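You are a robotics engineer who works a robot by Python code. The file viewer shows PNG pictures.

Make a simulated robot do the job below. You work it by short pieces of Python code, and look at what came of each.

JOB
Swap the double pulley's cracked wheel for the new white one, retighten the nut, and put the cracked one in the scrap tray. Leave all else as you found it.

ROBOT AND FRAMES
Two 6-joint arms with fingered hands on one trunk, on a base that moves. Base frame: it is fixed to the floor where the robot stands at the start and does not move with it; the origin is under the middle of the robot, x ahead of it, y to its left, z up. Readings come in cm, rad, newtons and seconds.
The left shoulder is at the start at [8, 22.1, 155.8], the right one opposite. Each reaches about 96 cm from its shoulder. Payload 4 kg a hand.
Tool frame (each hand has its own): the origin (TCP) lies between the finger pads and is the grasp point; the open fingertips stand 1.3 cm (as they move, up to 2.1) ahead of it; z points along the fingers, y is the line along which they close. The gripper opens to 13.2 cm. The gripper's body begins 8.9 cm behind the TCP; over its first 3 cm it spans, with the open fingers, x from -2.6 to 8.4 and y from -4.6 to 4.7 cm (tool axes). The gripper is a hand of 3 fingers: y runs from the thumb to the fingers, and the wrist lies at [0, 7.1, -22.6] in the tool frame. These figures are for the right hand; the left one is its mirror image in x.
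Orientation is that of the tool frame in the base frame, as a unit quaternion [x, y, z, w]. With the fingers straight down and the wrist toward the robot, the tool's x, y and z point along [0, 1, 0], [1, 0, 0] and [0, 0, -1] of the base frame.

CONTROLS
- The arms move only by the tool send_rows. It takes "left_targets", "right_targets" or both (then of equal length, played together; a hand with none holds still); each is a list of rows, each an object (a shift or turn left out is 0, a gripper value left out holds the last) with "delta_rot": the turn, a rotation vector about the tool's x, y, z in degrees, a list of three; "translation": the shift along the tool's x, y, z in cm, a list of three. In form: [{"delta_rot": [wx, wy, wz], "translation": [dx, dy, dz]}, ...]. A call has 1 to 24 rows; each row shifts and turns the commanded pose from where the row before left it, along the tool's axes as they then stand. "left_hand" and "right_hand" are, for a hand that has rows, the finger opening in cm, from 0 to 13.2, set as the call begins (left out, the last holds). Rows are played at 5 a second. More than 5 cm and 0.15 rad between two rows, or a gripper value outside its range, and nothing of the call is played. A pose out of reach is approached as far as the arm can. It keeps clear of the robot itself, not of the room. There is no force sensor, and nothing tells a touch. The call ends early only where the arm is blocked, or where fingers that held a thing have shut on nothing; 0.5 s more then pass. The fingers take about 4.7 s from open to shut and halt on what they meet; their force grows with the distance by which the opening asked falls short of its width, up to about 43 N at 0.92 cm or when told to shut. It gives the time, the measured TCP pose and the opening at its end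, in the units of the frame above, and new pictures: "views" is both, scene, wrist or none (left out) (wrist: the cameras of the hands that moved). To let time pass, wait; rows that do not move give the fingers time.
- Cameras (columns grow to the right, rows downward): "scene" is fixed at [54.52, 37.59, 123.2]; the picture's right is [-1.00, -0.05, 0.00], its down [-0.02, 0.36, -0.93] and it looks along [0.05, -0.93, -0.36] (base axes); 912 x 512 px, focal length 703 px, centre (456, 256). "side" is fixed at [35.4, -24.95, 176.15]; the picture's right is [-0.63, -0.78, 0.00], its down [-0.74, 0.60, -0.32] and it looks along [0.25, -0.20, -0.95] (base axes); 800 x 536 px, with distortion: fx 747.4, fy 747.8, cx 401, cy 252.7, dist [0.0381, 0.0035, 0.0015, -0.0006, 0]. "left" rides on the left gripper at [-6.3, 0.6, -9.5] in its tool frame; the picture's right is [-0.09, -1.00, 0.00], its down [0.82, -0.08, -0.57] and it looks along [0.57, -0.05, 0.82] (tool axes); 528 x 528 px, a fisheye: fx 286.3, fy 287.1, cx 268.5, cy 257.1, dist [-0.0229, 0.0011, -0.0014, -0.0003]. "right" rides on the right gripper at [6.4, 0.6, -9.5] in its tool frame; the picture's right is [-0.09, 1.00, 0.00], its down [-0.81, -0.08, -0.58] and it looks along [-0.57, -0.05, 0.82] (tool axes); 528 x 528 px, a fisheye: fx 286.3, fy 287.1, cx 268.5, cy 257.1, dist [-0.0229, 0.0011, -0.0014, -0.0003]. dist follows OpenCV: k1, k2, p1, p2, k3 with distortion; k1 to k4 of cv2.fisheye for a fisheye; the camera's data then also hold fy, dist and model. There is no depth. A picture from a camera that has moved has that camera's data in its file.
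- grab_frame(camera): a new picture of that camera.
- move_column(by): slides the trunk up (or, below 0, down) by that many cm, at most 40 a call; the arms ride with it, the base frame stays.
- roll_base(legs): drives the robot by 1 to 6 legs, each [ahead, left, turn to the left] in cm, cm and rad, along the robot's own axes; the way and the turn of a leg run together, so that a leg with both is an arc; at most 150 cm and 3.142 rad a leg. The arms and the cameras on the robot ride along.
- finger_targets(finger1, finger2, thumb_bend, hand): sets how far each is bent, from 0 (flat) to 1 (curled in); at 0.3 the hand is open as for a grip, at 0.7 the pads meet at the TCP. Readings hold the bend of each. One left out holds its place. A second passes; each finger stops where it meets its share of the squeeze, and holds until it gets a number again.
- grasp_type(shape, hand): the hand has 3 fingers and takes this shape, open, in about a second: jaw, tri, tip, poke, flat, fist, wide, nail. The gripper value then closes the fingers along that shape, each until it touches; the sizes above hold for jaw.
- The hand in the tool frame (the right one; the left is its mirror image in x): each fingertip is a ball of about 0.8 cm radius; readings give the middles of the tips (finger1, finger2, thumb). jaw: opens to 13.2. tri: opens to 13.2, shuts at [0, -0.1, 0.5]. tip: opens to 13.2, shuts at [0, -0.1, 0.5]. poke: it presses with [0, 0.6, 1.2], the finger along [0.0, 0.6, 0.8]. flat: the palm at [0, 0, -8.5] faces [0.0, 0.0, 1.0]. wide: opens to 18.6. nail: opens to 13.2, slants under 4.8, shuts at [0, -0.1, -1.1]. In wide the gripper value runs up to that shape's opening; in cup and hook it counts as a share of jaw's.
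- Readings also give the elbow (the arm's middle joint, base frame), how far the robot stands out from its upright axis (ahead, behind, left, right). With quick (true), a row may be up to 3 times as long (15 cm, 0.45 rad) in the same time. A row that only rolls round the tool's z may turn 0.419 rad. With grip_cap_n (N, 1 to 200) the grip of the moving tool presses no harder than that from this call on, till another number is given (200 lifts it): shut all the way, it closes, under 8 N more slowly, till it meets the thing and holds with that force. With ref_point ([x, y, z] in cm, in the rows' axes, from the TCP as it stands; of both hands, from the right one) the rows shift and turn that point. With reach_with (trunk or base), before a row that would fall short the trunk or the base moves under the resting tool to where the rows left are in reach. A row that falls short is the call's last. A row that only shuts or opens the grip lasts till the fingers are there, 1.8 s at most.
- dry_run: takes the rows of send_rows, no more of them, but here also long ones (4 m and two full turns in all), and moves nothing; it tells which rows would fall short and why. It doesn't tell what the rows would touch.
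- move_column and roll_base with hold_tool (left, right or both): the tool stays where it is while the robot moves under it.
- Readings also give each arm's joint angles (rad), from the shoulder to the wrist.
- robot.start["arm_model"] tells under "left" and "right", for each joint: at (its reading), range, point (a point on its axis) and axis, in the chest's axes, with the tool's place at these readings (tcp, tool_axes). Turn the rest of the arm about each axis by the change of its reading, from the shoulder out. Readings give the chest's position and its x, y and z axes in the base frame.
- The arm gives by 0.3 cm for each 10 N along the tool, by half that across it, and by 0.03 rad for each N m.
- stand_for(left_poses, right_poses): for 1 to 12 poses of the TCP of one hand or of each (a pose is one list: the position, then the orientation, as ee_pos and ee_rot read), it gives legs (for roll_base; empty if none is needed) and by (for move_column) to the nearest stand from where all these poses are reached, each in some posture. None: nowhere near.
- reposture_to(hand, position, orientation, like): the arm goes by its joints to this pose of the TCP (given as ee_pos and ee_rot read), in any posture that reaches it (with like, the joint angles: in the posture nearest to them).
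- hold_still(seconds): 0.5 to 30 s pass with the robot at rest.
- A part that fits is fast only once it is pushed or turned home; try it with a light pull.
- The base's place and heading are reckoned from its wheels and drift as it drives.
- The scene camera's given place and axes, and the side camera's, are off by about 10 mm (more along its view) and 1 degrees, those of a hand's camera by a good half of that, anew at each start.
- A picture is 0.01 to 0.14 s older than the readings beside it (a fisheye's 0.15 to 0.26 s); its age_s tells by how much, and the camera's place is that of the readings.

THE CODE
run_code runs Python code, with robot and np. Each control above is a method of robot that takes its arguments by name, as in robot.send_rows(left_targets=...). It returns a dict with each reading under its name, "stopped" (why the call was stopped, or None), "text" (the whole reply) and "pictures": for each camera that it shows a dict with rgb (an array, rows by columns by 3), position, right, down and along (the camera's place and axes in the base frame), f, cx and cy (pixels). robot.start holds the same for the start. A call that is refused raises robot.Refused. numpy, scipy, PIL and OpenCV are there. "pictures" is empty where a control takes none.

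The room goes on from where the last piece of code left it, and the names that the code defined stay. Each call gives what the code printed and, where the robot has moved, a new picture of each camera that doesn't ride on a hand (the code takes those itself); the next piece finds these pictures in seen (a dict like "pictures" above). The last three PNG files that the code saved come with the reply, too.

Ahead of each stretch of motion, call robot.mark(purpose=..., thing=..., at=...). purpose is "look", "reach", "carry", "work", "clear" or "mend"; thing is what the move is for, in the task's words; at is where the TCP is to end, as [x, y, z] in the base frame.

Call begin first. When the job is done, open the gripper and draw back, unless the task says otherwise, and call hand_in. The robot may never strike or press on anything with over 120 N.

Request:
begin()

```text
The code runs in /workdir/runs/start0.
clock: 0.0
left_ee_pos: [55.97, -6.65, 98.64]
left_ee_rot: [0.707, 0.707, 0.0, -0.002]
left_opening: 13.18
left_shape: jaw
left_bend: [0.3, 0.3, 0.3]
left_fingertips: [[-1.21, 7.39, 0.44], [1.2, 7.37, 0.49], [-0.02, -7.45, 0.41]]
left_joint angles: [-0.482, 0.78, 0.0, 0.59, 0.332, -1.988, 0.518]
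left_elbow: [33.81, 9.01, 131.88]
right_ee_pos: [21.47, -62.44, 94.09]
right_ee_rot: [0.707, 0.707, 0.0, -0.001]
right_opening: 13.2
right_shape: jaw
right_bend: [0.3, 0.3, 0.3]
right_fingertips: [[1.12, 7.4, 0.5], [-1.17, 7.39, 0.45], [-0.07, -7.5, 0.36]]
right_joint angles: [1.103, 0.188, 0.0, 1.41, -0.648, -1.887, -1.218]
right_elbow: [12.72, -31.54, 119.67]
trunk travel left (down, up): [-81.1, 2.9]
robot x, y, heading: [0.35, -0.03, -0.0]
stands out: [69.7, 29.0, 31.5, 67.5]
chest position: [0.25, -0.21, 155.9]
chest axes: [[1.0, 0.0, -0.0023], [0.0, 1.0, 0.0017], [0.0023, -0.0017, 1.0]]
at 0 s; pictures: scene, side
```

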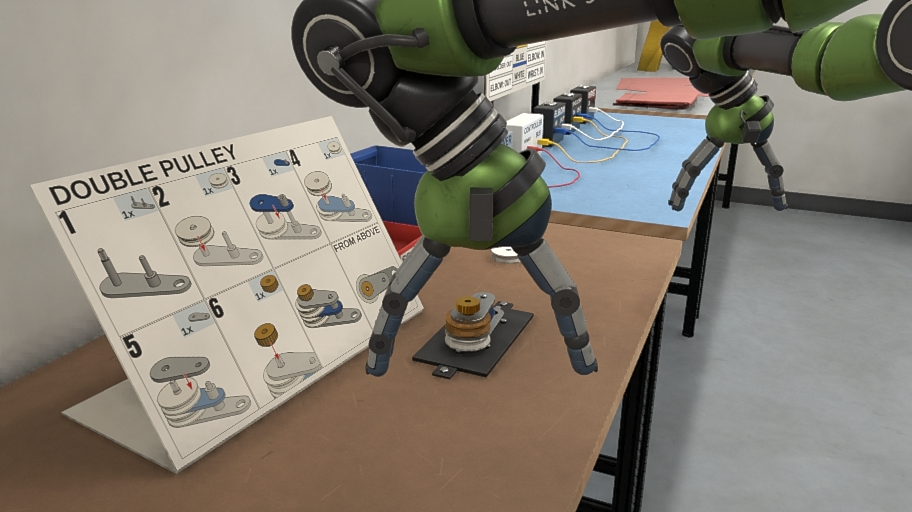

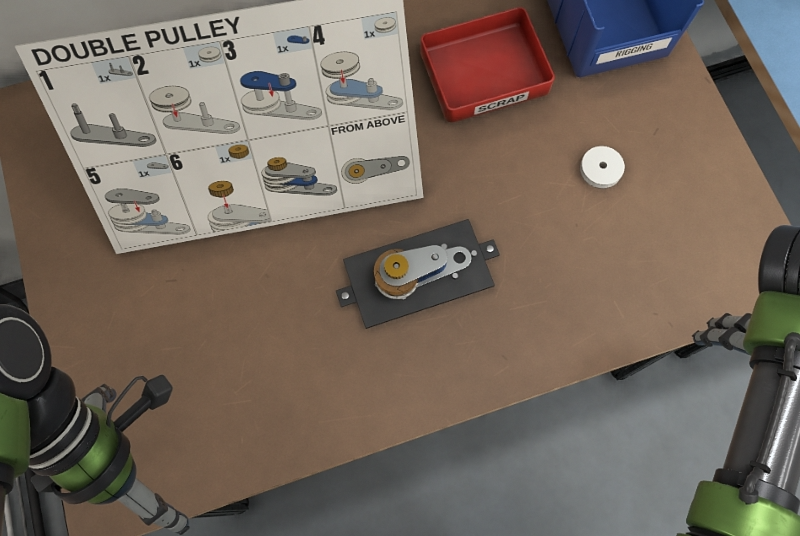

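```python
from PIL import Image
import cv2
print(robot.start.keys())
for k,v in robot.start['pictures'].items():
    print(k,{a:b for a,b in v.items() if a!='rgb'})
print(robot.start['arm_model'])
def crop(img,box,s,name):
    im=Image.fromarray(img).crop(box); im=im.resize((int(im.width*s),int(im.height*s)),Image.LANCZOS); im.save(name)
P=robot.start['pictures']
crop(P['scene']['rgb'],(400,270,550,390),7,'a.png')
crop(P['side']['rgb'],(325,205,510,340),6,'b.png')
crop(P['side']['rgb'],(10,0,430,260),3,'c.png')
```

```text
dict_keys(['stopped', 'text', 'clock', 'left_ee_pos', 'left_ee_rot', 'left_opening', 'left_shape', 'left_bend', 'left_fingertips', 'left_joint angles', 'left_elbow', 'right_ee_pos', 'right_ee_rot', 'right_opening', 'right_shape', 'right_bend', 'right_fingertips', 'right_joint angles', 'right_elbow', 'trunk travel left (down, up)', 'robot x, y, heading', 'stands out', 'chest position', 'chest axes', 'pictures', 'arm_model'])
scene {'position': array([ 54.52,  37.59, 123.2 ]), 'right': array([-0.9985, -0.0547,  0.    ]), 'down': array([-0.0198,  0.3608, -0.9324]), 'along': array([ 0.051 , -0.931 , -0.3613]), 'f': 703.4, 'cx': 456.0, 'cy': 256.0, 'age_s': 0.119}
right {'position': array([ 21.99, -56.19, 103.71]), 'right': array([ 9.956e-01, -9.420e-02, -6.000e-04]), 'down': array([-0.0767, -0.8143,  0.5753]), 'along': array([-0.0547, -0.5727, -0.818 ]), 'f': 286.3, 'cx': 268.5, 'cy': 257.1, 'fy': 287.1, 'dist': array([-0.0229,  0.0011, -0.0014, -0.0003]), 'model': 'fisheye', 'age_s': 0.239}
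left {'position': array([ 56.76, -13.11, 108.21]), 'right': array([-9.957e-01, -9.260e-02, -2.000e-04]), 'down': array([-0.0758,  0.8137,  0.5763]), 'along': array([-0.0532,  0.5738, -0.8173]), 'f': 286.3, 'cx': 268.5, 'cy': 257.1, 'fy': 287.1, 'dist': array([-0.0229,  0.0011, -0.0014, -0.0003]), 'model': 'fisheye', 'age_s': 0.192}
side {'position': array([ 35.4 , -24.95, 176.15]), 'right': array([-0.6281, -0.7782,  0.    ]), 'down': array([-0.7385,  0.596 , -0.3152]), 'along': array([ 0.2453, -0.198 , -0.949 ]), 'f': 747.4, 'cx': 401.0, 'cy': 252.7, 'fy': 747.8, 'dist': array([ 0.0381,  0.0035,  0.0015, -0.0006,  0.    ]), 'model': 'radial', 'age_s': 0.117}
{'left': {'at': [-0.48136, 0.78086, 0.0, 0.58992, 0.33179, -1.98793, 0.51906], 'range': [[-1.8675, 1.8675], [-1.15192, 2.16421], [0.0, 0.0], [0.03491, 2.56563], [-2.86234, 2.86234], [-2.00713, 2.00713], [-3.00197, 3.00197]], 'point': [[7.61, 22.37, 10.35], [7.64, 22.35, -0.01], [14.68, 18.67, -7.98], [33.48, 8.84, -23.89], [42.33, 4.22, -29.75], [62.55, -6.34, -34.31], [58.06, -6.36, -39.69]], 'axis': [[-0.0023, 0.0017, 1.0], [-0.463, -0.8864, 0.0005], [0.0, 0.0, 0.0], [-0.463, -0.8864, 0.0005], [-0.8692, 0.4541, 0.1959], [-0.3811, -0.8674, 0.3198], [0.6402, 0.002, 0.7682]], 'slides': [False, False, False, False, False, False, False], 'tcp': [55.55, -6.4, -56.89], 'tool_axes': [[0.0, 1.0, -0.0026], [1.0, 0.0, 0.0033], [0.0033, -0.0026, -1.0]]}, 'right': {'at': [1.10305, 0.18797, 0.0, 1.41075, -0.64699, -1.88618, -1.21824], 'range': [[-1.8675, 1.8675], [-1.15192, 2.16421], [0.0, 0.0], [0.03491, 2.56563], [-2.86234, 2.86234], [-2.00713, 2.00713], [-3.00197, 3.00197]], 'point': [[7.61, -21.79, 10.43], [7.64, -21.81, 0.07], [8.61, -23.71, -10.98], [12.56, -31.45, -36.03], [17.55, -41.32, -39.49], [28.03, -62.07, -38.79],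 [23.55, -62.08, -44.16]], 'axis': [[0.0023, -0.0017, -1.0], [-0.8926, -0.4509, -0.0013], [0.0, 0.0, 0.0], [-0.8926, -0.4509, -0.0013], [0.4506, -0.8922, 0.0304], [-0.7212, -0.3438, 0.6014], [-0.64, -0.0018, -0.7684]], 'slides': [False, False, False, False, False, False, False], 'tcp': [21.04, -62.12, -61.37], 'tool_axes': [[0.0001, 1.0, -0.0025], [1.0, -0.0001, 0.0037], [0.0037, -0.0025, -1.0]]}}
at 0 s; pictures: a.png, b.png, c.png
```

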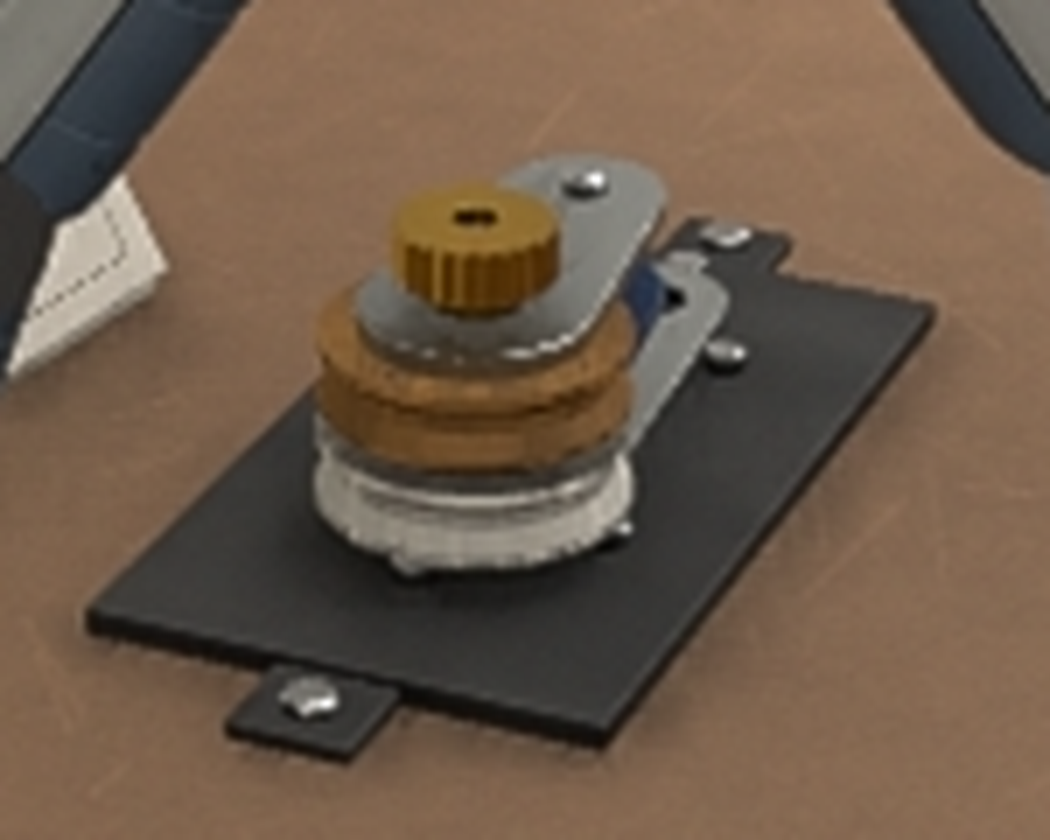

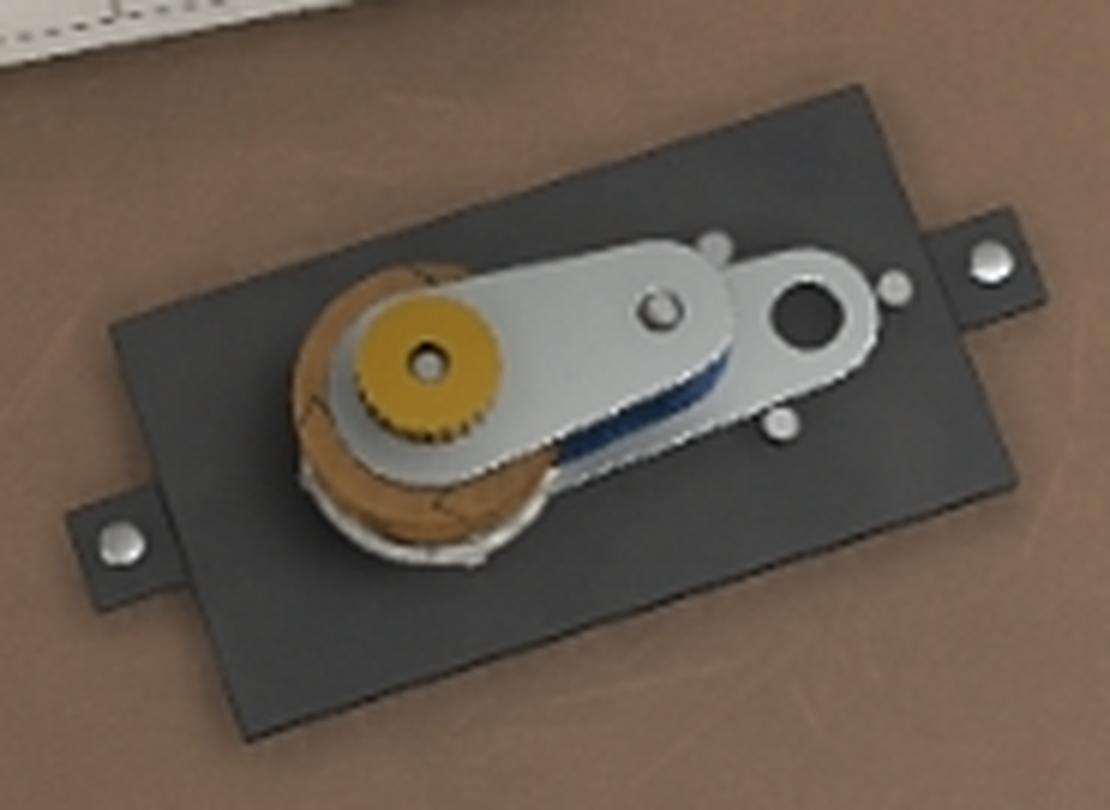

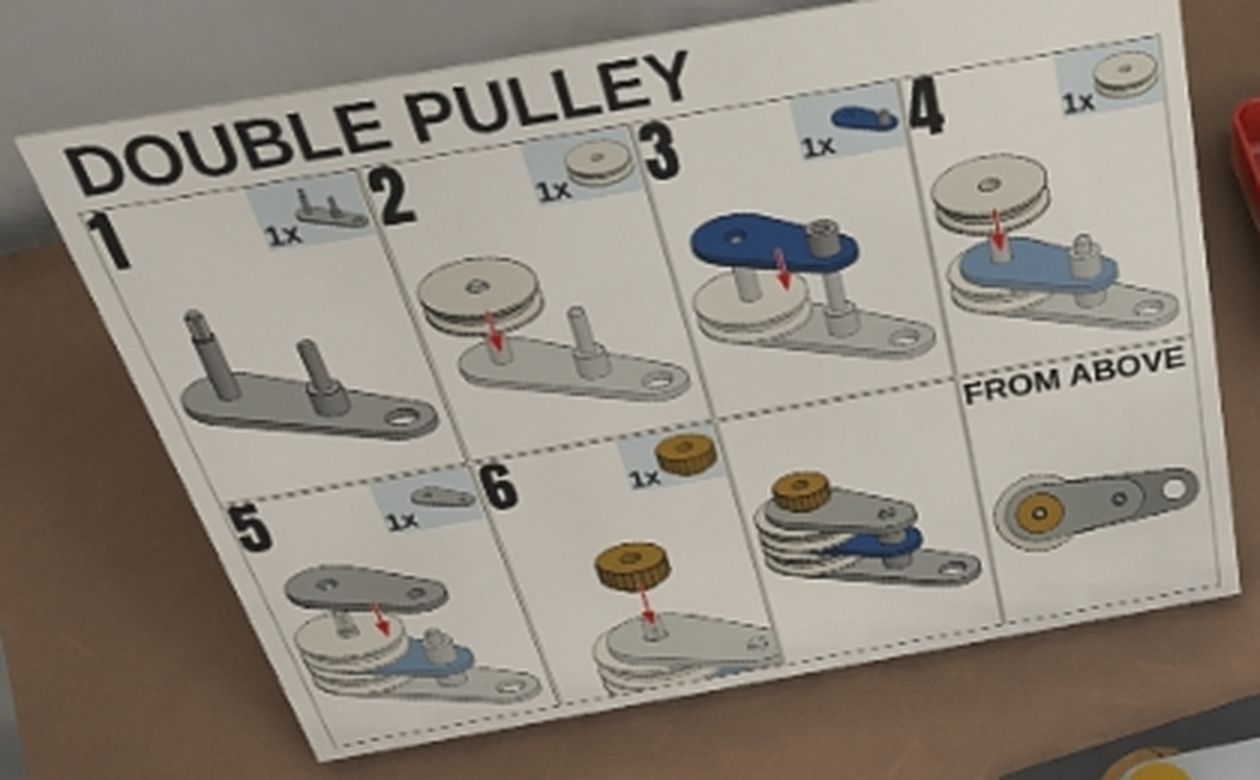

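```python
crop(P['left']['rgb'],(0,0,528,528),2,'a.png')
crop(P['right']['rgb'],(0,0,528,528),2,'b.png')
crop(P['scene']['rgb'],(20,100,440,480),3,'c.png')
from scipy.spatial.transform import Rotation as R
def ray(c,u,v):
    K=np.array([[c['f'],0,c['cx']],[0,c.get('fy',c['f']),c['cy']],[0,0,1.]])
    p=np.array([[[u,v]]],float)
    if c.get('model')=='fisheye': x,y=cv2.fisheye.undistortPoints(p,K,np.array(c['dist']))[0,0]
    elif 'dist' in c: x,y=cv2.undistortPoints(p,K,np.array(c['dist']))[0,0]
    else: x,y=(u-c['cx'])/c['f'],(v-c['cy'])/c['f']
    d=x*np.array(c['right'])+y*np.array(c['down'])+np.array(c['along'])
    return np.array(c['position']),d/np.linalg.norm(d)
def proj(c,X):
    X=np.atleast_2d(np.array(X,float))-c['position']
    Y=np.stack([X@c['right'],X@c['down'],X@c['along']],1)
    K=np.array([[c['f'],0,c['cx']],[0,c.get('fy',c['f']),c['cy']],[0,0,1.]])
    if c.get('model')=='fisheye': return cv2.fisheye.projectPoints(Y[None],np.zeros(3),np.zeros(3),K,np.array(c['dist']))[0].reshape(-1,2)
    return cv2.projectPoints(Y,np.zeros(3),np.zeros(3),K,np.array(c.get('dist',np.zeros(5))))[0].reshape(-1,2)
def tri(*obs):
    A=np.zeros((3,3));b=np.zeros(3);rs=[]
    for c,u,v in obs:
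        o,d=ray(c,u,v);M=np.eye(3)-np.outer(d,d);A+=M;b+=M@o;rs.append((o,M))
    X=np.linalg.solve(A,b)
    return X.round(2),[round(float(np.linalg.norm(M@(X-o))),2) for o,M in rs]
def onz(c,u,v,z):
    o,d=ray(c,u,v);return o+d*(z-o[2])/d[2]
sc=lambda x,y:(P['scene'],400+x/7-.5,270+y/7-.5)
sd=lambda x,y:(P['side'],325+x/6-.5,205+y/6-.5)
for n,a,b in [('nut',(475,216),(428,362)),('pin2',(586,180),(659,308)),('scrL',(309,694),(122,544)),('scrR',(727,234),(990,262)),('c1',(86,611),(110,328)),('c2',(606,728),(247,740)),('c3',(937,306),(1017,483)),('peg',(726,350),(781,422))]:
    print(n,tri(sc(*a),sd(*b)))
```

```text
nut (array([ 57.61, -42.14,  86.4 ]), [0.14, 0.14])
pin2 (array([ 55.75, -47.01,  84.96]), [0.2, 0.2])
scrL (array([ 60.08, -35.4 ,  80.5 ]), [0.1, 0.1])
scrR (array([ 52.94, -54.62,  80.37]), [0.2, 0.2])
c1 (array([ 64.24, -38.25,  80.38]), [0.12, 0.12])
c2 (array([ 54.98, -34.86,  80.31]), [0.05, 0.05])
c3 (array([ 48.73, -51.73,  80.22]), [0.16, 0.16])
peg (array([ 52.98, -48.43,  80.77]), [0.17, 0.17])
at 0 s; pictures: a.png, b.png, c.png
```

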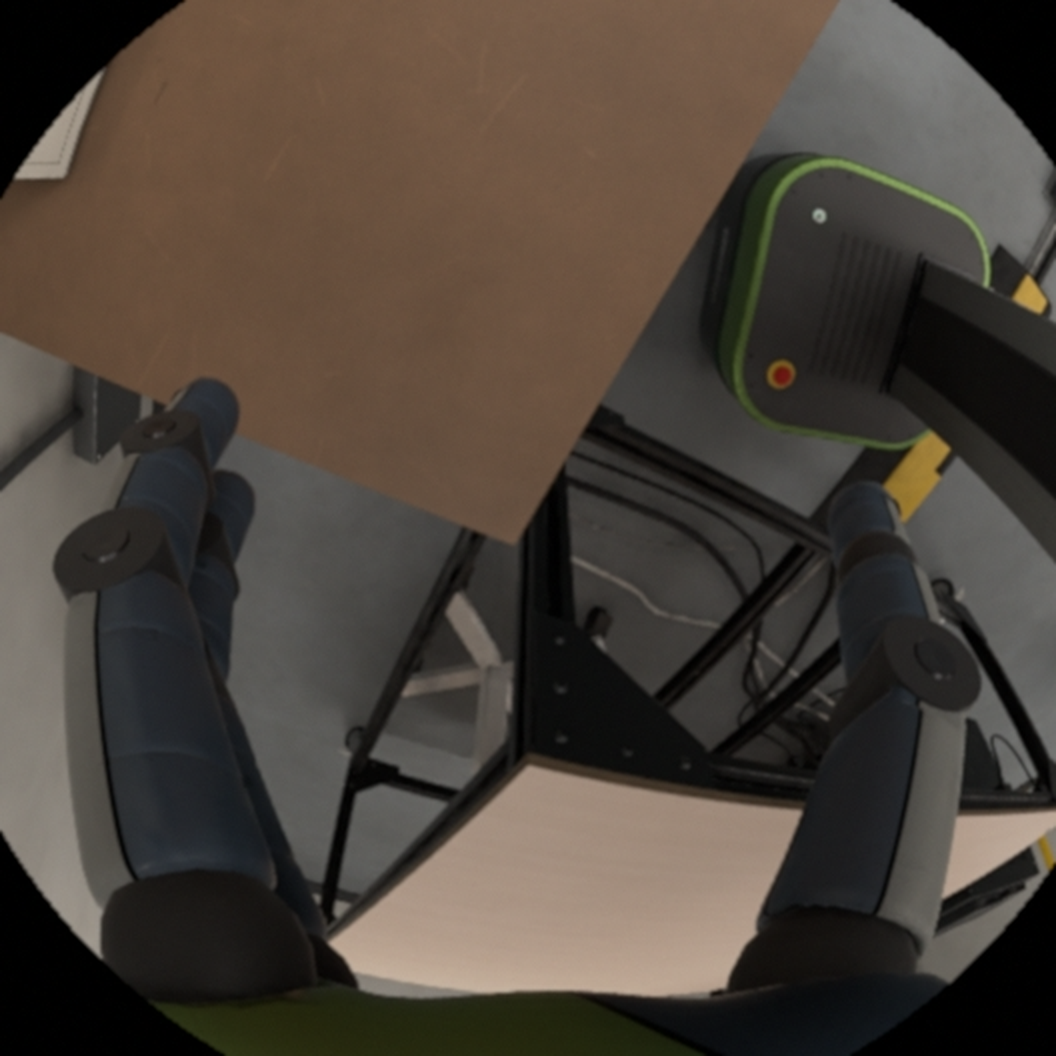

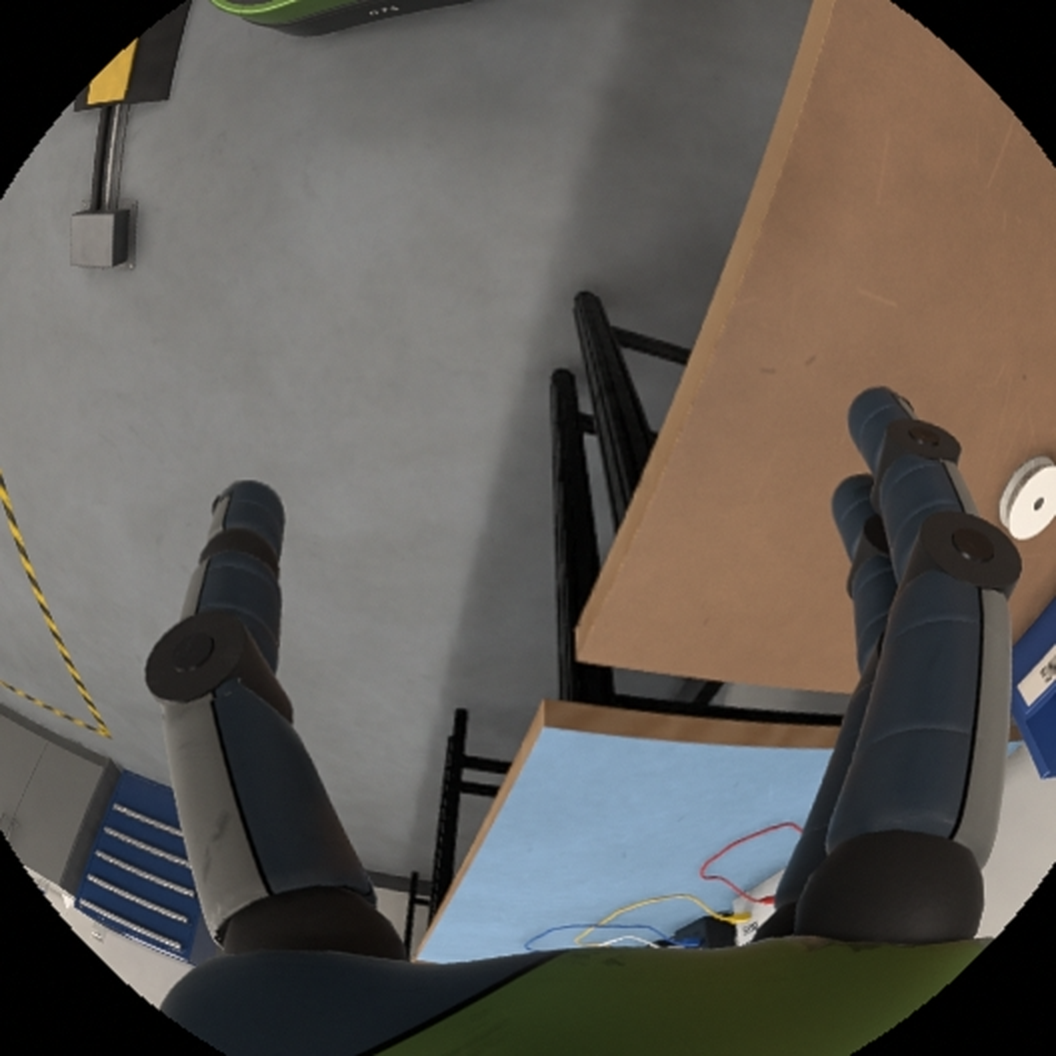

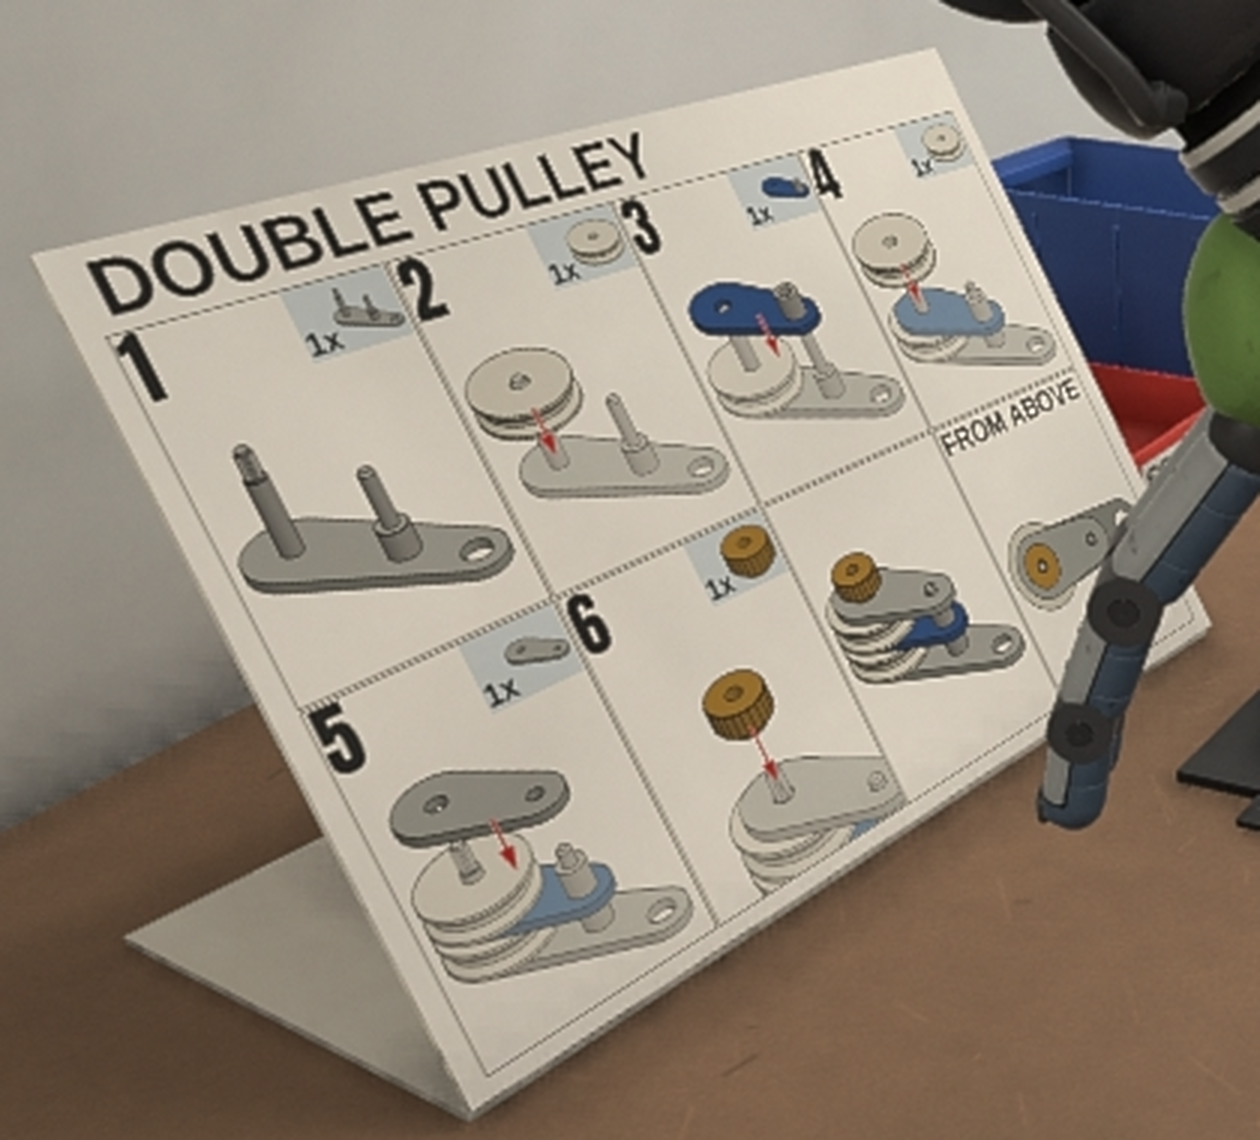

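```python
S=P['side'];C=P['scene']
crop(S['rgb'],(560,125,650,205),10,'a.png')
print('new wheel',onz(S,602.5,165,81.3), tri((S,602.5,165),(P['right'],1038/2-.5,504/2-.5)))
print('wheel dia',np.linalg.norm(onz(S,581,165,81.3)-onz(S,624.5,165,81.3)))
for p in [(420,37),(524,8),(555,78),(448,110)]: print('tray',onz(S,*p,83.5).round(1))
print('board',tri((S,116,253),(C,176,473)),tri((S,424,197),(C,423,309)),tri((S,15,45),(C,31,184)))
for p in [(190,517),(690,345)]: print('edge',onz(S,*p,79.9).round(1))
print('nut dia',np.linalg.norm(onz(*sd(356,362),86.4)-onz(*sd(501,362),86.4)))
print('wheel dia',np.linalg.norm(onz(*sd(294,392),84.2)-onz(*sd(428,392),84.2))*2)
AM=robot.start['arm_model']
def fk(h,q):
    m=AM[h];Rm=np.eye(3);t=np.zeros(3);pts=[]
    for i in range(7):
        a=np.array(m['axis'][i]);p=np.array(m['point'][i])
        pts.append(Rm@p+t)
        if i==2: continue
        Ri=R.from_rotvec(a/np.linalg.norm(a)*(q[i]-m['at'][i])).as_matrix()
        t=t+Rm@(p-Ri@p);Rm=Rm@Ri
    return Rm@np.array(m['tcp'])+t,Rm@np.array(m['tool_axes']).T,np.array(pts)
def Rdown(yaw):
    return R.from_euler('z',yaw,degrees=True).as_matrix()@np.array([[0,1,0],[1,0,0],[0,0,-1.]]).T
from scipy.optimize import least_squares
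def ik(h,p,Rt,q0):
    idx=[0,1,3,4,5,6];rg=np.array(AM[h]['range'])[idx]
    def f(x):
        q=np.zeros(7);q[idx]=x
        a,b,_=fk(h,q)
        return np.r_[(a-p)/20,R.from_matrix(b@Rt.T).as_rotvec()]
    s=least_squares(f,np.clip(np.array(q0)[idx],rg[:,0]+1e-3,rg[:,1]-1e-3),bounds=(rg[:,0],rg[:,1]),max_nfev=40)
    q=np.zeros(7);q[idx]=s.x
    return q,np.linalg.norm(s.fun)
def scan(h,X,base,z,yaws=range(0,360,20)):
    Rb=R.from_euler('z',base[2],degrees=True).as_matrix()
    p=Rb.T@(np.array(X)-[base[0],base[1],z]);out={}
    for sg in (1,-1):
        q=np.array(AM[h]['at'])
        for y in range(0,261,20):
            q,e=ik(h,p,Rdown(sg*y),q);out[sg*y]=(q.round(2),round(e,3))
    return dict(sorted(out.items()))
for k,v in scan('right',[57.6,-42.1,86.3],(0,0,0),155.9).items(): print(k,v)
```

```text
new wheel [ 52.33533432 -74.56286365  81.3       ] (array([ 52.19, -73.64,  82.36]), [0.33, 0.33])
wheel dia 6.00614360324427
tray [ 83.1 -67.   83.5]
tray [ 77.3 -81.9  83.5]
tray [ 65.9 -77.5  83.5]
tray [ 71.5 -62.5  83.5]
board (array([ 83.96, -15.19,  80.35]), [0.19, 0.19]) (array([ 64.35, -52.57,  80.09]), [0.2, 0.2]) (array([ 96.96, -22.28, 106.42]), [0.44, 0.44])
edge [50.2 -4.2 79.9]
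edge [ 27.  -66.3  79.9]
nut dia 3.0414320594652104
wheel dia 5.745759078838671
-260 (array([0.26, 0.82, 0.  , 0.03, 2.21, 0.85, 1.78]), np.float64(0.106))
-240 (array([ 0.5 ,  0.73,  0.  ,  0.03,  0.58, -0.08,  3.  ]), np.float64(0.488))
-220 (array([ 0.46,  0.78,  0.  ,  0.03,  0.32, -0.22,  3.  ]), np.float64(0.321))
-200 (array([ 0.39,  0.8 ,  0.  ,  0.03,  0.12, -0.28,  3.  ]), np.float64(0.227))
-180 (array([ 0.45,  0.8 ,  0.  ,  0.03,  0.81, -0.44,  2.02]), np.float64(0.206))
-160 (array([ 0.5 ,  0.81,  0.  ,  0.03,  0.95, -0.68,  1.59]), np.float64(0.156))
-140 (array([ 0.52,  0.82,  0.  ,  0.03,  0.92, -0.89,  1.31]), np.float64(0.091))
-120 (array([ 0.52,  0.83,  0.  ,  0.03,  0.83, -1.06,  1.08]), np.float64(0.022))
-100 (array([ 0.51,  0.76,  0.  ,  0.21,  0.68, -1.29,  0.94]), np.float64(0.034))
-80 (array([ 0.49,  0.78,  0.  ,  0.21,  0.54, -1.42,  0.71]), np.float64(0.091))
-60 (array([ 0.46,  0.79,  0.  ,  0.21,  0.37, -1.51,  0.47]), np.float64(0.135))
-40 (array([ 0.42,  0.79,  0.  ,  0.21,  0.18, -1.57,  0.23]), np.float64(0.161))
-20 (array([ 0.38,  0.79,  0.  ,  0.21, -0.02, -1.58, -0.03]), np.float64(0.169))
0 (array([ 0.34,  0.79,  0.  ,  0.21, -0.22, -1.56, -0.28]), np.float64(0.157))
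20 (array([ 0.31,  0.78,  0.  ,  0.21, -0.4 , -1.49, -0.52]), np.float64(0.127))
40 (array([ 0.28,  0.77,  0.  ,  0.21, -0.57, -1.39, -0.76]), np.float64(0.08))
60 (array([ 0.26,  0.76,  0.  ,  0.21, -0.71, -1.26, -0.98]), np.float64(0.021))
80 (array([ 0.25,  0.83,  0.  ,  0.03, -0.85, -1.03, -1.13]), np.float64(0.036))
100 (array([ 0.26,  0.82,  0.  ,  0.03, -0.93, -0.85, -1.36]), np.float64(0.106))
120 (array([ 0.28,  0.81,  0.  ,  0.03, -0.94, -0.63, -1.66]), np.float64(0.168))
140 (array([ 0.33,  0.8 ,  0.  ,  0.03, -0.73, -0.4 , -2.16]), np.float64(0.213))
160 (array([ 0.36,  0.8 ,  0.  ,  0.03, -0.15, -0.27, -3.  ]), np.float64(0.233))
180 (array([ 0.3 ,  0.77,  0.  ,  0.03, -0.37, -0.2 , -3.  ]), np.float64(0.354))
200 (array([ 0.27,  0.72,  0.  ,  0.03, -0.65, -0.03, -3.  ]), np.float64(0.522))
220 (array([ 0.52,  0.82,  0.  ,  0.03, -2.22,  0.89, -1.83]), np.float64(0.092))
240 (array([ 0.52,  0.83,  0.  ,  0.03, -2.31,  1.06, -2.06]), np.float64(0.022))
260 (array([ 0.51,  0.76,  0.  ,  0.21, -2.46,  1.29, -2.21]), np.float64(0.034))
at 0 s; pictures: a.png
```

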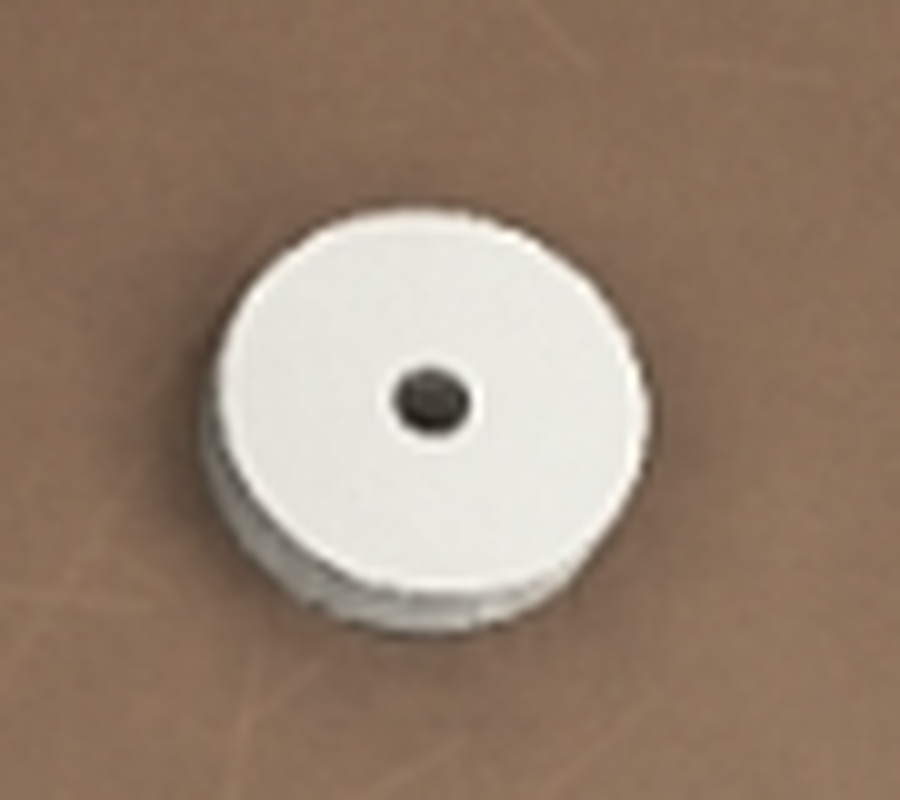

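```python
nn=np.array([.937,-.35]);tt=np.array([.35,.937])
np.set_printoptions(suppress=True,linewidth=200)
for (n_,t_,z) in [(10,-15,150),(10,-15,140),(5,-12,140)]:
    b=nn*n_+tt*t_
    print(n_,t_,z,b)
    for k,v in scan('right',[57.6,-42.1,86.3],(b[0],b[1],-20.5),z).items(): print(k,v[0],v[1])
    for k,v in scan('left',[56.7,-44.5,85.3],(b[0],b[1],-20.5),z).items():
        if k in(-180,0,180): print('L',k,v[0],v[1])
print([onz(P['left'],u/2,v/2,25).round(1) for u,v in [(705,280),(735,350),(770,210),(820,160),(985,260),(790,430)]])
```

```text
10 -15 150 [  4.12  -17.555]
-260 [-0.46  0.92  0.    0.03  2.45  1.34  2.15] 0.093
-240 [-0.47  0.91  0.    0.03  2.35  1.19  1.92] 0.164
-220 [-0.18  0.74  0.    0.03  0.87 -0.03  3.  ] 0.805
-200 [-0.18  0.83  0.    0.03  0.53 -0.34  3.  ] 0.635
-180 [-0.24  0.88  0.    0.03  0.31 -0.44  3.  ] 0.467
-160 [-0.31  0.9   0.    0.03  0.12 -0.49  3.  ] 0.374
-140 [-0.26  0.9   0.    0.03  0.59 -0.61  2.28] 0.352
-120 [-0.22  0.9   0.    0.03  0.81 -0.82  1.78] 0.3
-100 [-0.19  0.9   0.    0.03  0.84 -1.02  1.46] 0.23
-80 [-0.19  0.91  0.    0.03  0.79 -1.2   1.2 ] 0.156
-60 [-0.2   0.93  0.    0.03  0.68 -1.35  0.96] 0.086
-40 [-0.23  0.94  0.    0.03  0.54 -1.48  0.73] 0.024
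-20 [-0.26  0.86  0.    0.21  0.38 -1.66  0.53] 0.013
0 [-0.3   0.87  0.    0.21  0.19 -1.72  0.26] 0.042
20 [-0.33  0.87  0.    0.21 -0.01 -1.74 -0.01] 0.052
40 [-0.37  0.87  0.    0.21 -0.21 -1.72 -0.29] 0.04
60 [-0.41  0.86  0.    0.21 -0.39 -1.65 -0.55] 0.009
80 [-0.44  0.94  0.    0.03 -0.55 -1.47 -0.75] 0.03
100 [-0.46  0.92  0.    0.03 -0.69 -1.34 -0.99] 0.092
120 [-0.47  0.91  0.    0.03 -0.79 -1.19 -1.23] 0.164
140 [-0.47  0.9   0.    0.03 -0.84 -1.   -1.49] 0.238
160 [-0.45  0.9   0.    0.03 -0.79 -0.8  -1.83] 0.306
180 [-0.4   0.9   0.    0.03 -0.54 -0.59 -2.34] 0.356
200 [-0.36  0.9   0.    0.03 -0.13 -0.49 -3.  ] 0.378
220 [-0.43  0.88  0.    0.03 -0.32 -0.44 -3.  ] 0.482
240 [-0.49  0.83  0.    0.03 -0.55 -0.32 -3.  ] 0.653
260 [-0.19  0.9   0.    0.03 -2.3   1.02 -1.68] 0.231
L -180 [-0.6   0.9   0.    0.03 -0.77 -0.59 -1.97] 0.169
L 0 [-0.47  0.88  0.    0.21  0.29 -1.6   0.4 ] 0.181
L 180 [-0.41  0.86  0.    0.03  0.44 -0.26  3.  ] 0.442
10 -15 140 [  4.12  -17.555]
-260 [-0.46  0.49  0.    1.19  2.45  1.84  1.72] 0.0
-240 [-0.46  0.42  0.    1.31  2.44  1.65  1.43] 0.0
-220 [-0.05  0.03  0.    1.55  0.58 -0.59  3.  ] 0.996
-200 [-0.14  0.15  0.    1.57  0.32 -0.91  3.  ] 0.713
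-180 [-0.22  0.21  0.    1.57  0.19 -1.04  3.  ] 0.405
-160 [-0.3   0.24  0.    1.56  0.11 -1.1   3.  ] 0.087
-140 [-0.28  0.26  0.    1.54  0.29 -1.16  2.7 ] 0.0
-120 [-0.24  0.3   0.    1.49  0.51 -1.3   2.32] 0.0
-100 [-0.21  0.35  0.    1.4   0.64 -1.48  1.99] 0.0
-80 [-0.2   0.42  0.    1.3   0.7  -1.67  1.69] 0.0
-60 [-0.21  0.5   0.    1.18  0.69 -1.85  1.39] 0.0
-40 [-0.23  0.57  0.    1.05  0.61 -2.01  1.08] 0.01
-20 [-0.26  0.81  0.    0.58  0.42 -2.01  0.69] 0.132
0 [-0.29  0.96  0.    0.29  0.21 -2.01  0.31] 0.123
20 [-0.33  1.08  0.    0.03 -0.01 -1.9  -0.02] 0.106
40 [-0.37  1.08  0.    0.03 -0.21 -1.87 -0.31] 0.118
60 [-0.41  1.08  0.    0.03 -0.4  -1.81 -0.59] 0.151
80 [-0.44  1.07  0.    0.03 -0.55 -1.71 -0.86] 0.203
100 [-0.47  1.06  0.    0.03 -0.67 -1.58 -1.12] 0.269
120 [-0.48  1.05  0.    0.03 -0.74 -1.42 -1.39] 0.345
140 [-0.47  1.05  0.    0.03 -0.74 -1.24 -1.68] 0.423
160 [-0.45  1.05  0.    0.03 -0.65 -1.05 -2.04] 0.494
180 [-0.4   1.06  0.    0.03 -0.39 -0.89 -2.53] 0.546
200 [-0.37  1.06  0.    0.03 -0.13 -0.82 -3.  ] 0.57
220 [-0.45  1.04  0.    0.03 -0.27 -0.78 -3.  ] 0.673
240 [-0.52  1.01  0.    0.03 -0.44 -0.71 -3.  ] 0.852
260 [-0.59  0.94  0.    0.03 -0.67 -0.59 -3.  ] 1.056
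L -180 [-0.6   1.06  0.    0.03 -0.57 -0.85 -2.22] 0.364
L 0 [-0.47  1.01  0.    0.21  0.3  -1.84  0.45] 0.014
L 180 [-0.39  1.03  0.    0.03  0.37 -0.62  3.  ] 0.622
5 -12 140 [  0.485 -12.994]
-260 [-0.38  0.61  0.    0.99  2.45  1.73  1.7 ] 0.0
-240 [-0.38  0.52  0.    1.14  2.45  1.55  1.4 ] 0.0
-220 [-0.01  0.2   0.    1.38  0.51 -0.67  3.  ] 0.943
-200 [-0.1   0.29  0.    1.4   0.29 -0.92  3.  ] 0.648
-180 [-0.17  0.33  0.    1.41  0.17 -1.02  3.  ] 0.334
-160 [-0.24  0.35  0.    1.4   0.1  -1.06  3.  ] 0.014
-140 [-0.2   0.37  0.    1.37  0.35 -1.14  2.59] 0.0
-120 [-0.16  0.42  0.    1.3   0.55 -1.28  2.22] 0.0
-100 [-0.14  0.49  0.    1.2   0.66 -1.46  1.89] 0.0
-80 [-0.13  0.57  0.    1.06  0.7  -1.65  1.58] 0.0
-60 [-0.14  0.66  0.    0.91  0.66 -1.81  1.27] 0.0
-40 [-0.16  0.75  0.    0.73  0.55 -1.94  0.94] 0.0
-20 [-0.19  0.85  0.    0.55  0.37 -2.    0.59] 0.0
0 [-0.23  0.95  0.    0.36  0.16 -1.99  0.24] 0.0
20 [-0.27  0.99  0.    0.28 -0.06 -1.96 -0.09] 0.0
40 [-0.3   1.1   0.    0.03 -0.26 -1.8  -0.37] 0.009
60 [-0.34  1.1   0.    0.03 -0.44 -1.72 -0.65] 0.047
80 [-0.36  1.09  0.    0.03 -0.58 -1.61 -0.91] 0.103
100 [-0.38  1.08  0.    0.03 -0.69 -1.47 -1.17] 0.172
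120 [-0.39  1.07  0.    0.03 -0.75 -1.31 -1.44] 0.249
140 [-0.38  1.07  0.    0.03 -0.74 -1.12 -1.74] 0.325
160 [-0.35  1.07  0.    0.03 -0.61 -0.94 -2.13] 0.392
180 [-0.3   1.07  0.    0.03 -0.32 -0.78 -2.66] 0.435
200 [-0.3   1.07  0.    0.03 -0.16 -0.73 -3.  ] 0.468
220 [-0.38  1.05  0.    0.03 -0.32 -0.69 -3.  ] 0.614
240 [-0.44  1.01  0.    0.03 -0.51 -0.6  -3.  ] 0.821
260 [-0.49  0.92  0.    0.03 -0.78 -0.41 -3.  ] 1.032
L -180 [-0.59  1.08  0.    0.03 -0.6  -0.73 -2.18] 0.183
L 0 [-0.47  1.03  0.    0.21  0.3  -1.74  0.44] 0.187
L 180 [-0.4   1.04  0.    0.03  0.39 -0.48  3.  ] 0.511
[array([30.4,  0.7, 25. ]), array([23.2, 11. , 25. ]), array([ 22.3, -12.3,  25. ]), array([ 15.5, -22.4,  25. ]), array([-22.8, -16.9,  25. ]), array([ 9.3, 23.5, 25. ])]
at 0 s; pictures: none, as the robot has not moved
```

```python
Rr=P['right'];Lf=P['left']
print('leg R foot',onz(Rr,587/2,297/2,0).round(1),onz(S,615,377,0).round(1))
print('leg2 foot',onz(Rr,563/2,372/2,0).round(1),onz(S,680,355,0).round(1))
print('leg L foot',onz(S,247,507,0).round(1))
print('corners',onz(Rr,590/2,660/2,80).round(1),onz(Lf,515/2,543/2,80).round(1))
print('floor box',onz(Rr,100/2,240/2,0).round(1),onz(Rr,170/2,100/2,0).round(1))
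for z in (15,25,32):
  print(z,[onz(Rr,u/2,v/2,z).round(0)[:2] for u,v in [(215,5),(260,20),(330,12),(380,0)]],[onz(Lf,u/2,v/2,z).round(0)[:2] for u,v in [(735,350),(770,210),(820,160),(900,180),(985,260),(790,430)]])
crop(C['rgb'],(540,180,800,512),3,'a.png')
for (x,y,hd,z) in [(12,-42,0,156),(14,-33,-12,156)]:
    print(x,y,hd,z)
    for nm,h,X in [('nut','right',[57.6,-42.1,86.3]),('nut+4','right',[57.6,-42.1,90.3]),('wheel','right',[57.6,-42.1,84]),('new','right',[52.3,-74.5,81.5]),('tray','right',[73.4,-72,82.5]),('pl','left',[56.7,-44.5,85.3]),('pl+4','left',[56.7,-44.5,89.3])]:
        o=scan(h,X,(x,y,hd),z);print(nm,[k for k,v in o.items() if v[1]<.002],o[20 if h=='right' else -20][0])
```

```text
leg R foot [ 28.7 -81.5   0. ] [ 25.6 -81.5   0. ]
leg2 foot [ 23.2 -96.1   0. ] [ 19.8 -97.    0. ]
leg L foot [56.2  2.1  0. ]
corners [ 22.7 -84.4  80. ] [56.1  9.  80. ]
floor box [-72.3 -47.9   0. ] [-46.5 -24.8  -0. ]
15 [array([-26., -15.]), array([-18., -21.]), array([ -6., -24.]), array([  2., -24.])] [array([19., 14.]), array([ 18., -12.]), array([ 11., -23.]), array([ -6., -25.]), array([-32., -17.]), array([ 4., 28.])]
25 [array([-20., -19.]), array([-13., -25.]), array([ -3., -28.]), array([  4., -28.])] [array([23., 11.]), array([ 22., -12.]), array([ 16., -22.]), array([  0., -24.]), array([-23., -17.]), array([ 9., 23.])]
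32 [array([-17., -23.]), array([-10., -28.]), array([ -1., -30.]), array([  6., -31.])] [array([26.,  9.]), array([ 25., -12.]), array([ 19., -22.]), array([  5., -23.]), array([-16., -17.]), array([13., 20.])]
12 -42 0 156
nut [-260, -240, -220, -140, -120, -100, -80, -60, -40, -20, 0, 20, 40, 60, 80, 100, 120, 140, 160, 180, 200] [-0.5   0.45  0.    0.77  0.1  -1.92  0.15]
nut+4 [-260, -240, -140, -120, -100, -80, -60, -40, -20, 80, 100, 120, 140, 160, 180, 200] [-0.5   0.41  0.    0.93  0.11 -2.01  0.17]
wheel [-260, -240, -220, -140, -120, -100, -80, -60, -40, -20, 0, 20, 40, 60, 80, 100, 120, 140, 160, 180, 200] [-0.5   0.52  0.    0.58  0.1  -1.79  0.14]
new [-180, -160, -140, -120, -100, -80, -60, -40, -20, 0, 20, 40, 60, 80, 100, 120, 140, 240, 260] [ 0.21  0.15  0.    1.06 -0.36 -1.82 -0.53]
tray [] [ 0.1   0.74  0.    0.21 -0.28 -1.43 -0.34]
pl [-200, -180, -160, -140, -120, -100, -80, -60, -40, -20, 0, 20, 40, 60, 80, 100, 120, 140, 220, 240, 260] [-0.56  0.51  0.    0.63  0.14 -1.84  0.2 ]
pl+4 [-200, -180, -160, -140, -120, -100, -80, -60, 0, 20, 40, 60, 80, 100, 120, 140, 220, 240, 260] [-0.56  0.43  0.    0.89  0.15 -2.01  0.23]
14 -33 -12 156
nut [-260, -240, -220, -140, -120, -100, -80, -60, -40, -20, 0, 20, 40, 60, 80, 100, 120, 140, 160, 180, 200] [-0.51  0.42  0.    0.83  0.11 -1.94  0.17]
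nut+4 [-260, -240, -140, -120, -100, -80, -60, -40, -20, 80, 100, 120, 140, 160, 180, 200] [-0.52  0.38  0.    0.98  0.12 -2.01  0.19]
wheel [-260, -240, -220, -140, -120, -100, -80, -60, -40, -20, 0, 20, 40, 60, 80, 100, 120, 140, 160, 180, 200] [-0.51  0.47  0.    0.66  0.11 -1.82  0.15]
new [-260, -180, -160, -140, -120, -100, -80, -60, -40, -20, 0, 20, 40, 60, 80, 100, 120, 140, 160, 240, 260] [ 0.18  0.36  0.    0.77 -0.34 -1.74 -0.48]
tray [] [ 0.03  0.77  0.    0.21 -0.24 -1.39 -0.28]
pl [-200, -180, -160, -140, -120, -100, -80, -60, -40, -20, 0, 20, 40, 60, 80, 100, 120, 140, 220, 240, 260] [-0.56  0.49  0.    0.68  0.14 -1.86  0.2 ]
pl+4 [-200, -180, -160, -140, -120, -100, -80, -60, 0, 20, 40, 60, 80, 100, 120, 140, 220, 240, 260] [-0.56  0.42  0.    0.91  0.15 -2.01  0.23]
at 0 s; pictures: a.png
```

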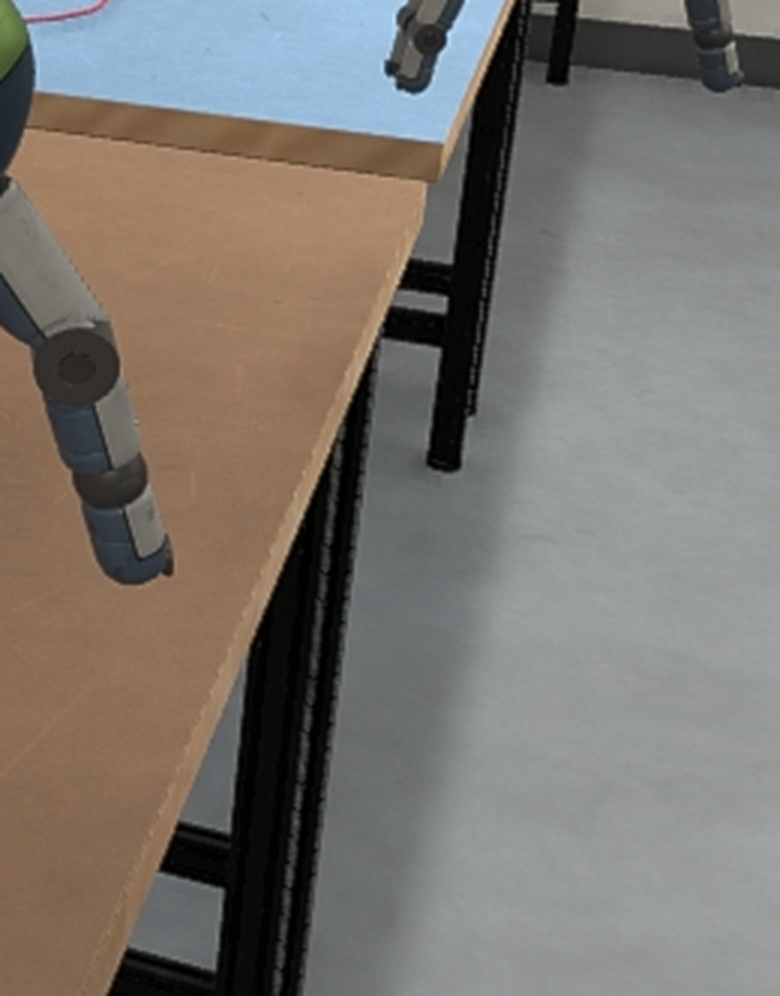

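```python
print(robot.start['left_ee_rot'],robot.start['left_ee_pos'])
print('blue table',tri((C,687,229),(Rr,545/2,701/2)))
from scipy.interpolate import CubicSpline, PchipInterpolator
last=robot.start
def pose(h,r=None):
    r=r or last
    return np.array(r[h+'_ee_pos'],float),R.from_quat(r[h+'_ee_rot']).as_matrix()
CMD={h:pose(h) for h in('left','right')}
def yawof(M): return np.degrees(np.arctan2(M[1,1]-M[0,0],M[0,1]+M[1,0]))
def torows(h,poses):
    p,M=CMD[h];rows=[]
    for q,N in poses:
        rows.append({'translation':(M.T@(q-p)).tolist(),'delta_rot':R.from_matrix(M.T@N).as_rotvec(degrees=True).tolist()});p,M=q,N
    return rows
def ease(n,a=.25):
    s=np.linspace(0,1,401);v=np.minimum(1,np.minimum(s,1-s)/a+.15);c=np.r_[0,np.cumsum((v[1:]+v[:-1])/2)];c/=c[-1]
    return np.interp(np.arange(1,n+1)/n,s,c)
def plan(h,wps,step=3.5,astep=7.,n=None):
    """wps: list of (pos,R); a smooth path through them"""
    ps=[CMD[h][0]]+[np.array(w[0],float) for w in wps];Ms=[CMD[h][1]]+[w[1] for w in wps]
    rv=[R.from_matrix(Ms[i].T@Ms[i+1]).as_rotvec() for i in range(len(wps))]
    st=np.broadcast_to(step,len(wps))
    L=[max(np.linalg.norm(ps[i+1]-ps[i])/st[i],np.degrees(np.linalg.norm(rv[i]))/astep,1e-3) for i in range(len(wps))]
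    T=np.r_[0,np.cumsum(L)];n=n or max(1,int(np.ceil(T[-1]*1.22)))
    f=PchipInterpolator(T,np.array(ps));out=[]
    for s in ease(n)*T[-1]:
        i=min(np.searchsorted(T,s,side='right')-1,len(wps)-1)
        out.append((f(s),Ms[i]@R.from_rotvec(rv[i]*(s-T[i])/L[i]).as_matrix()))
    return out
LOG=[]
def show(r,hs=('left','right')):
    print('t',r['clock'],'stopped',r['stopped'],'chest',r['chest position'])
    for h in hs:
        p,M=pose(h,r)
        print(' ',h,p.round(2),'yaw %.1f'%yawof(M),'z',M[:,2].round(3),'err',(p-CMD[h][0]).round(2),R.from_matrix(M@CMD[h][1].T).as_rotvec(degrees=True).round(2),'open',r[h+'_opening'],'tips',np.array(r[h+'_fingertips']).tolist(),'q',np.round(r[h+'_joint angles'],2))
def play(views='none',dry=False,**kw):
    global last
    a={};hs=[]
    for h in('left','right'):
        if h in kw: a[h+'_targets']=torows(h,kw[h]);hs.append(h)
    a.update({k:v for k,v in kw.items() if k not in('left','right')})
    if dry: print([len(kw[h]) for h in hs],robot.dry_run(**{k:v for k,v in a.items() if k.endswith('targets')})['text']);return
    r=robot.send_rows(views=views,**a);last=r;LOG.append(r)
    for h in hs: CMD[h]=kw[h][-1]
    show(r,hs)
    if r['stopped']: print(r['text'])
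    return r
pl=plan('left',[([58,24,95],Rdown(-20.5))],n=23);pr=plan('right',[([44,-30,94],Rdown(-125))],n=23)
play(left=pl,right=pr,dry=True)
```

```text
[0.707, 0.707, 0.0, -0.002] [55.97, -6.65, 98.64]
blue table (array([ 19.39, -85.98,  81.61]), [0.33, 0.33])
[23, 23] left hand would fall short: row 4, 5, 6, 7, 8, 9, 10, 11, 12, 13, 14, 15, 16, 17, 18, 19, 21 (row 4: joint 5 at its end (1 is at the shoulder); short by 1.3 cm and 0.017 rad; no clear posture reaches the last pose from here; it does with the base 31.8 cm ahead and -31.8 to the left; it does with the tool turned by [0.105, -0.244, 0.0] rad about the base axes; with reach_with the robot looks for a place from which the rows are in reach)
right hand would fall short: row 4, 5, 6, 7, 8, 9, 10, 11, 12, 13, 14, 15, 16, 17, 18, 19, 20, 21, 22 (row 4: joint 5 at its end (1 is at the shoulder); short by 1.1 cm and 0.07 rad; another posture of the arm reaches the last pose; with reach_with the robot looks for a place from which the rows are in reach)
left fingertips at the last pose, as now bent (base frame): [[64.4, 20.3, 94.5], [65.2, 22.6, 94.5], [50.9, 26.7, 94.6]]
right fingertips at the last pose, as now bent (base frame): [[40.7, -36.7, 93.6], [38.7, -35.3, 93.6], [48.2, -23.8, 93.7]]
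at 0 s; pictures: scene, side
```

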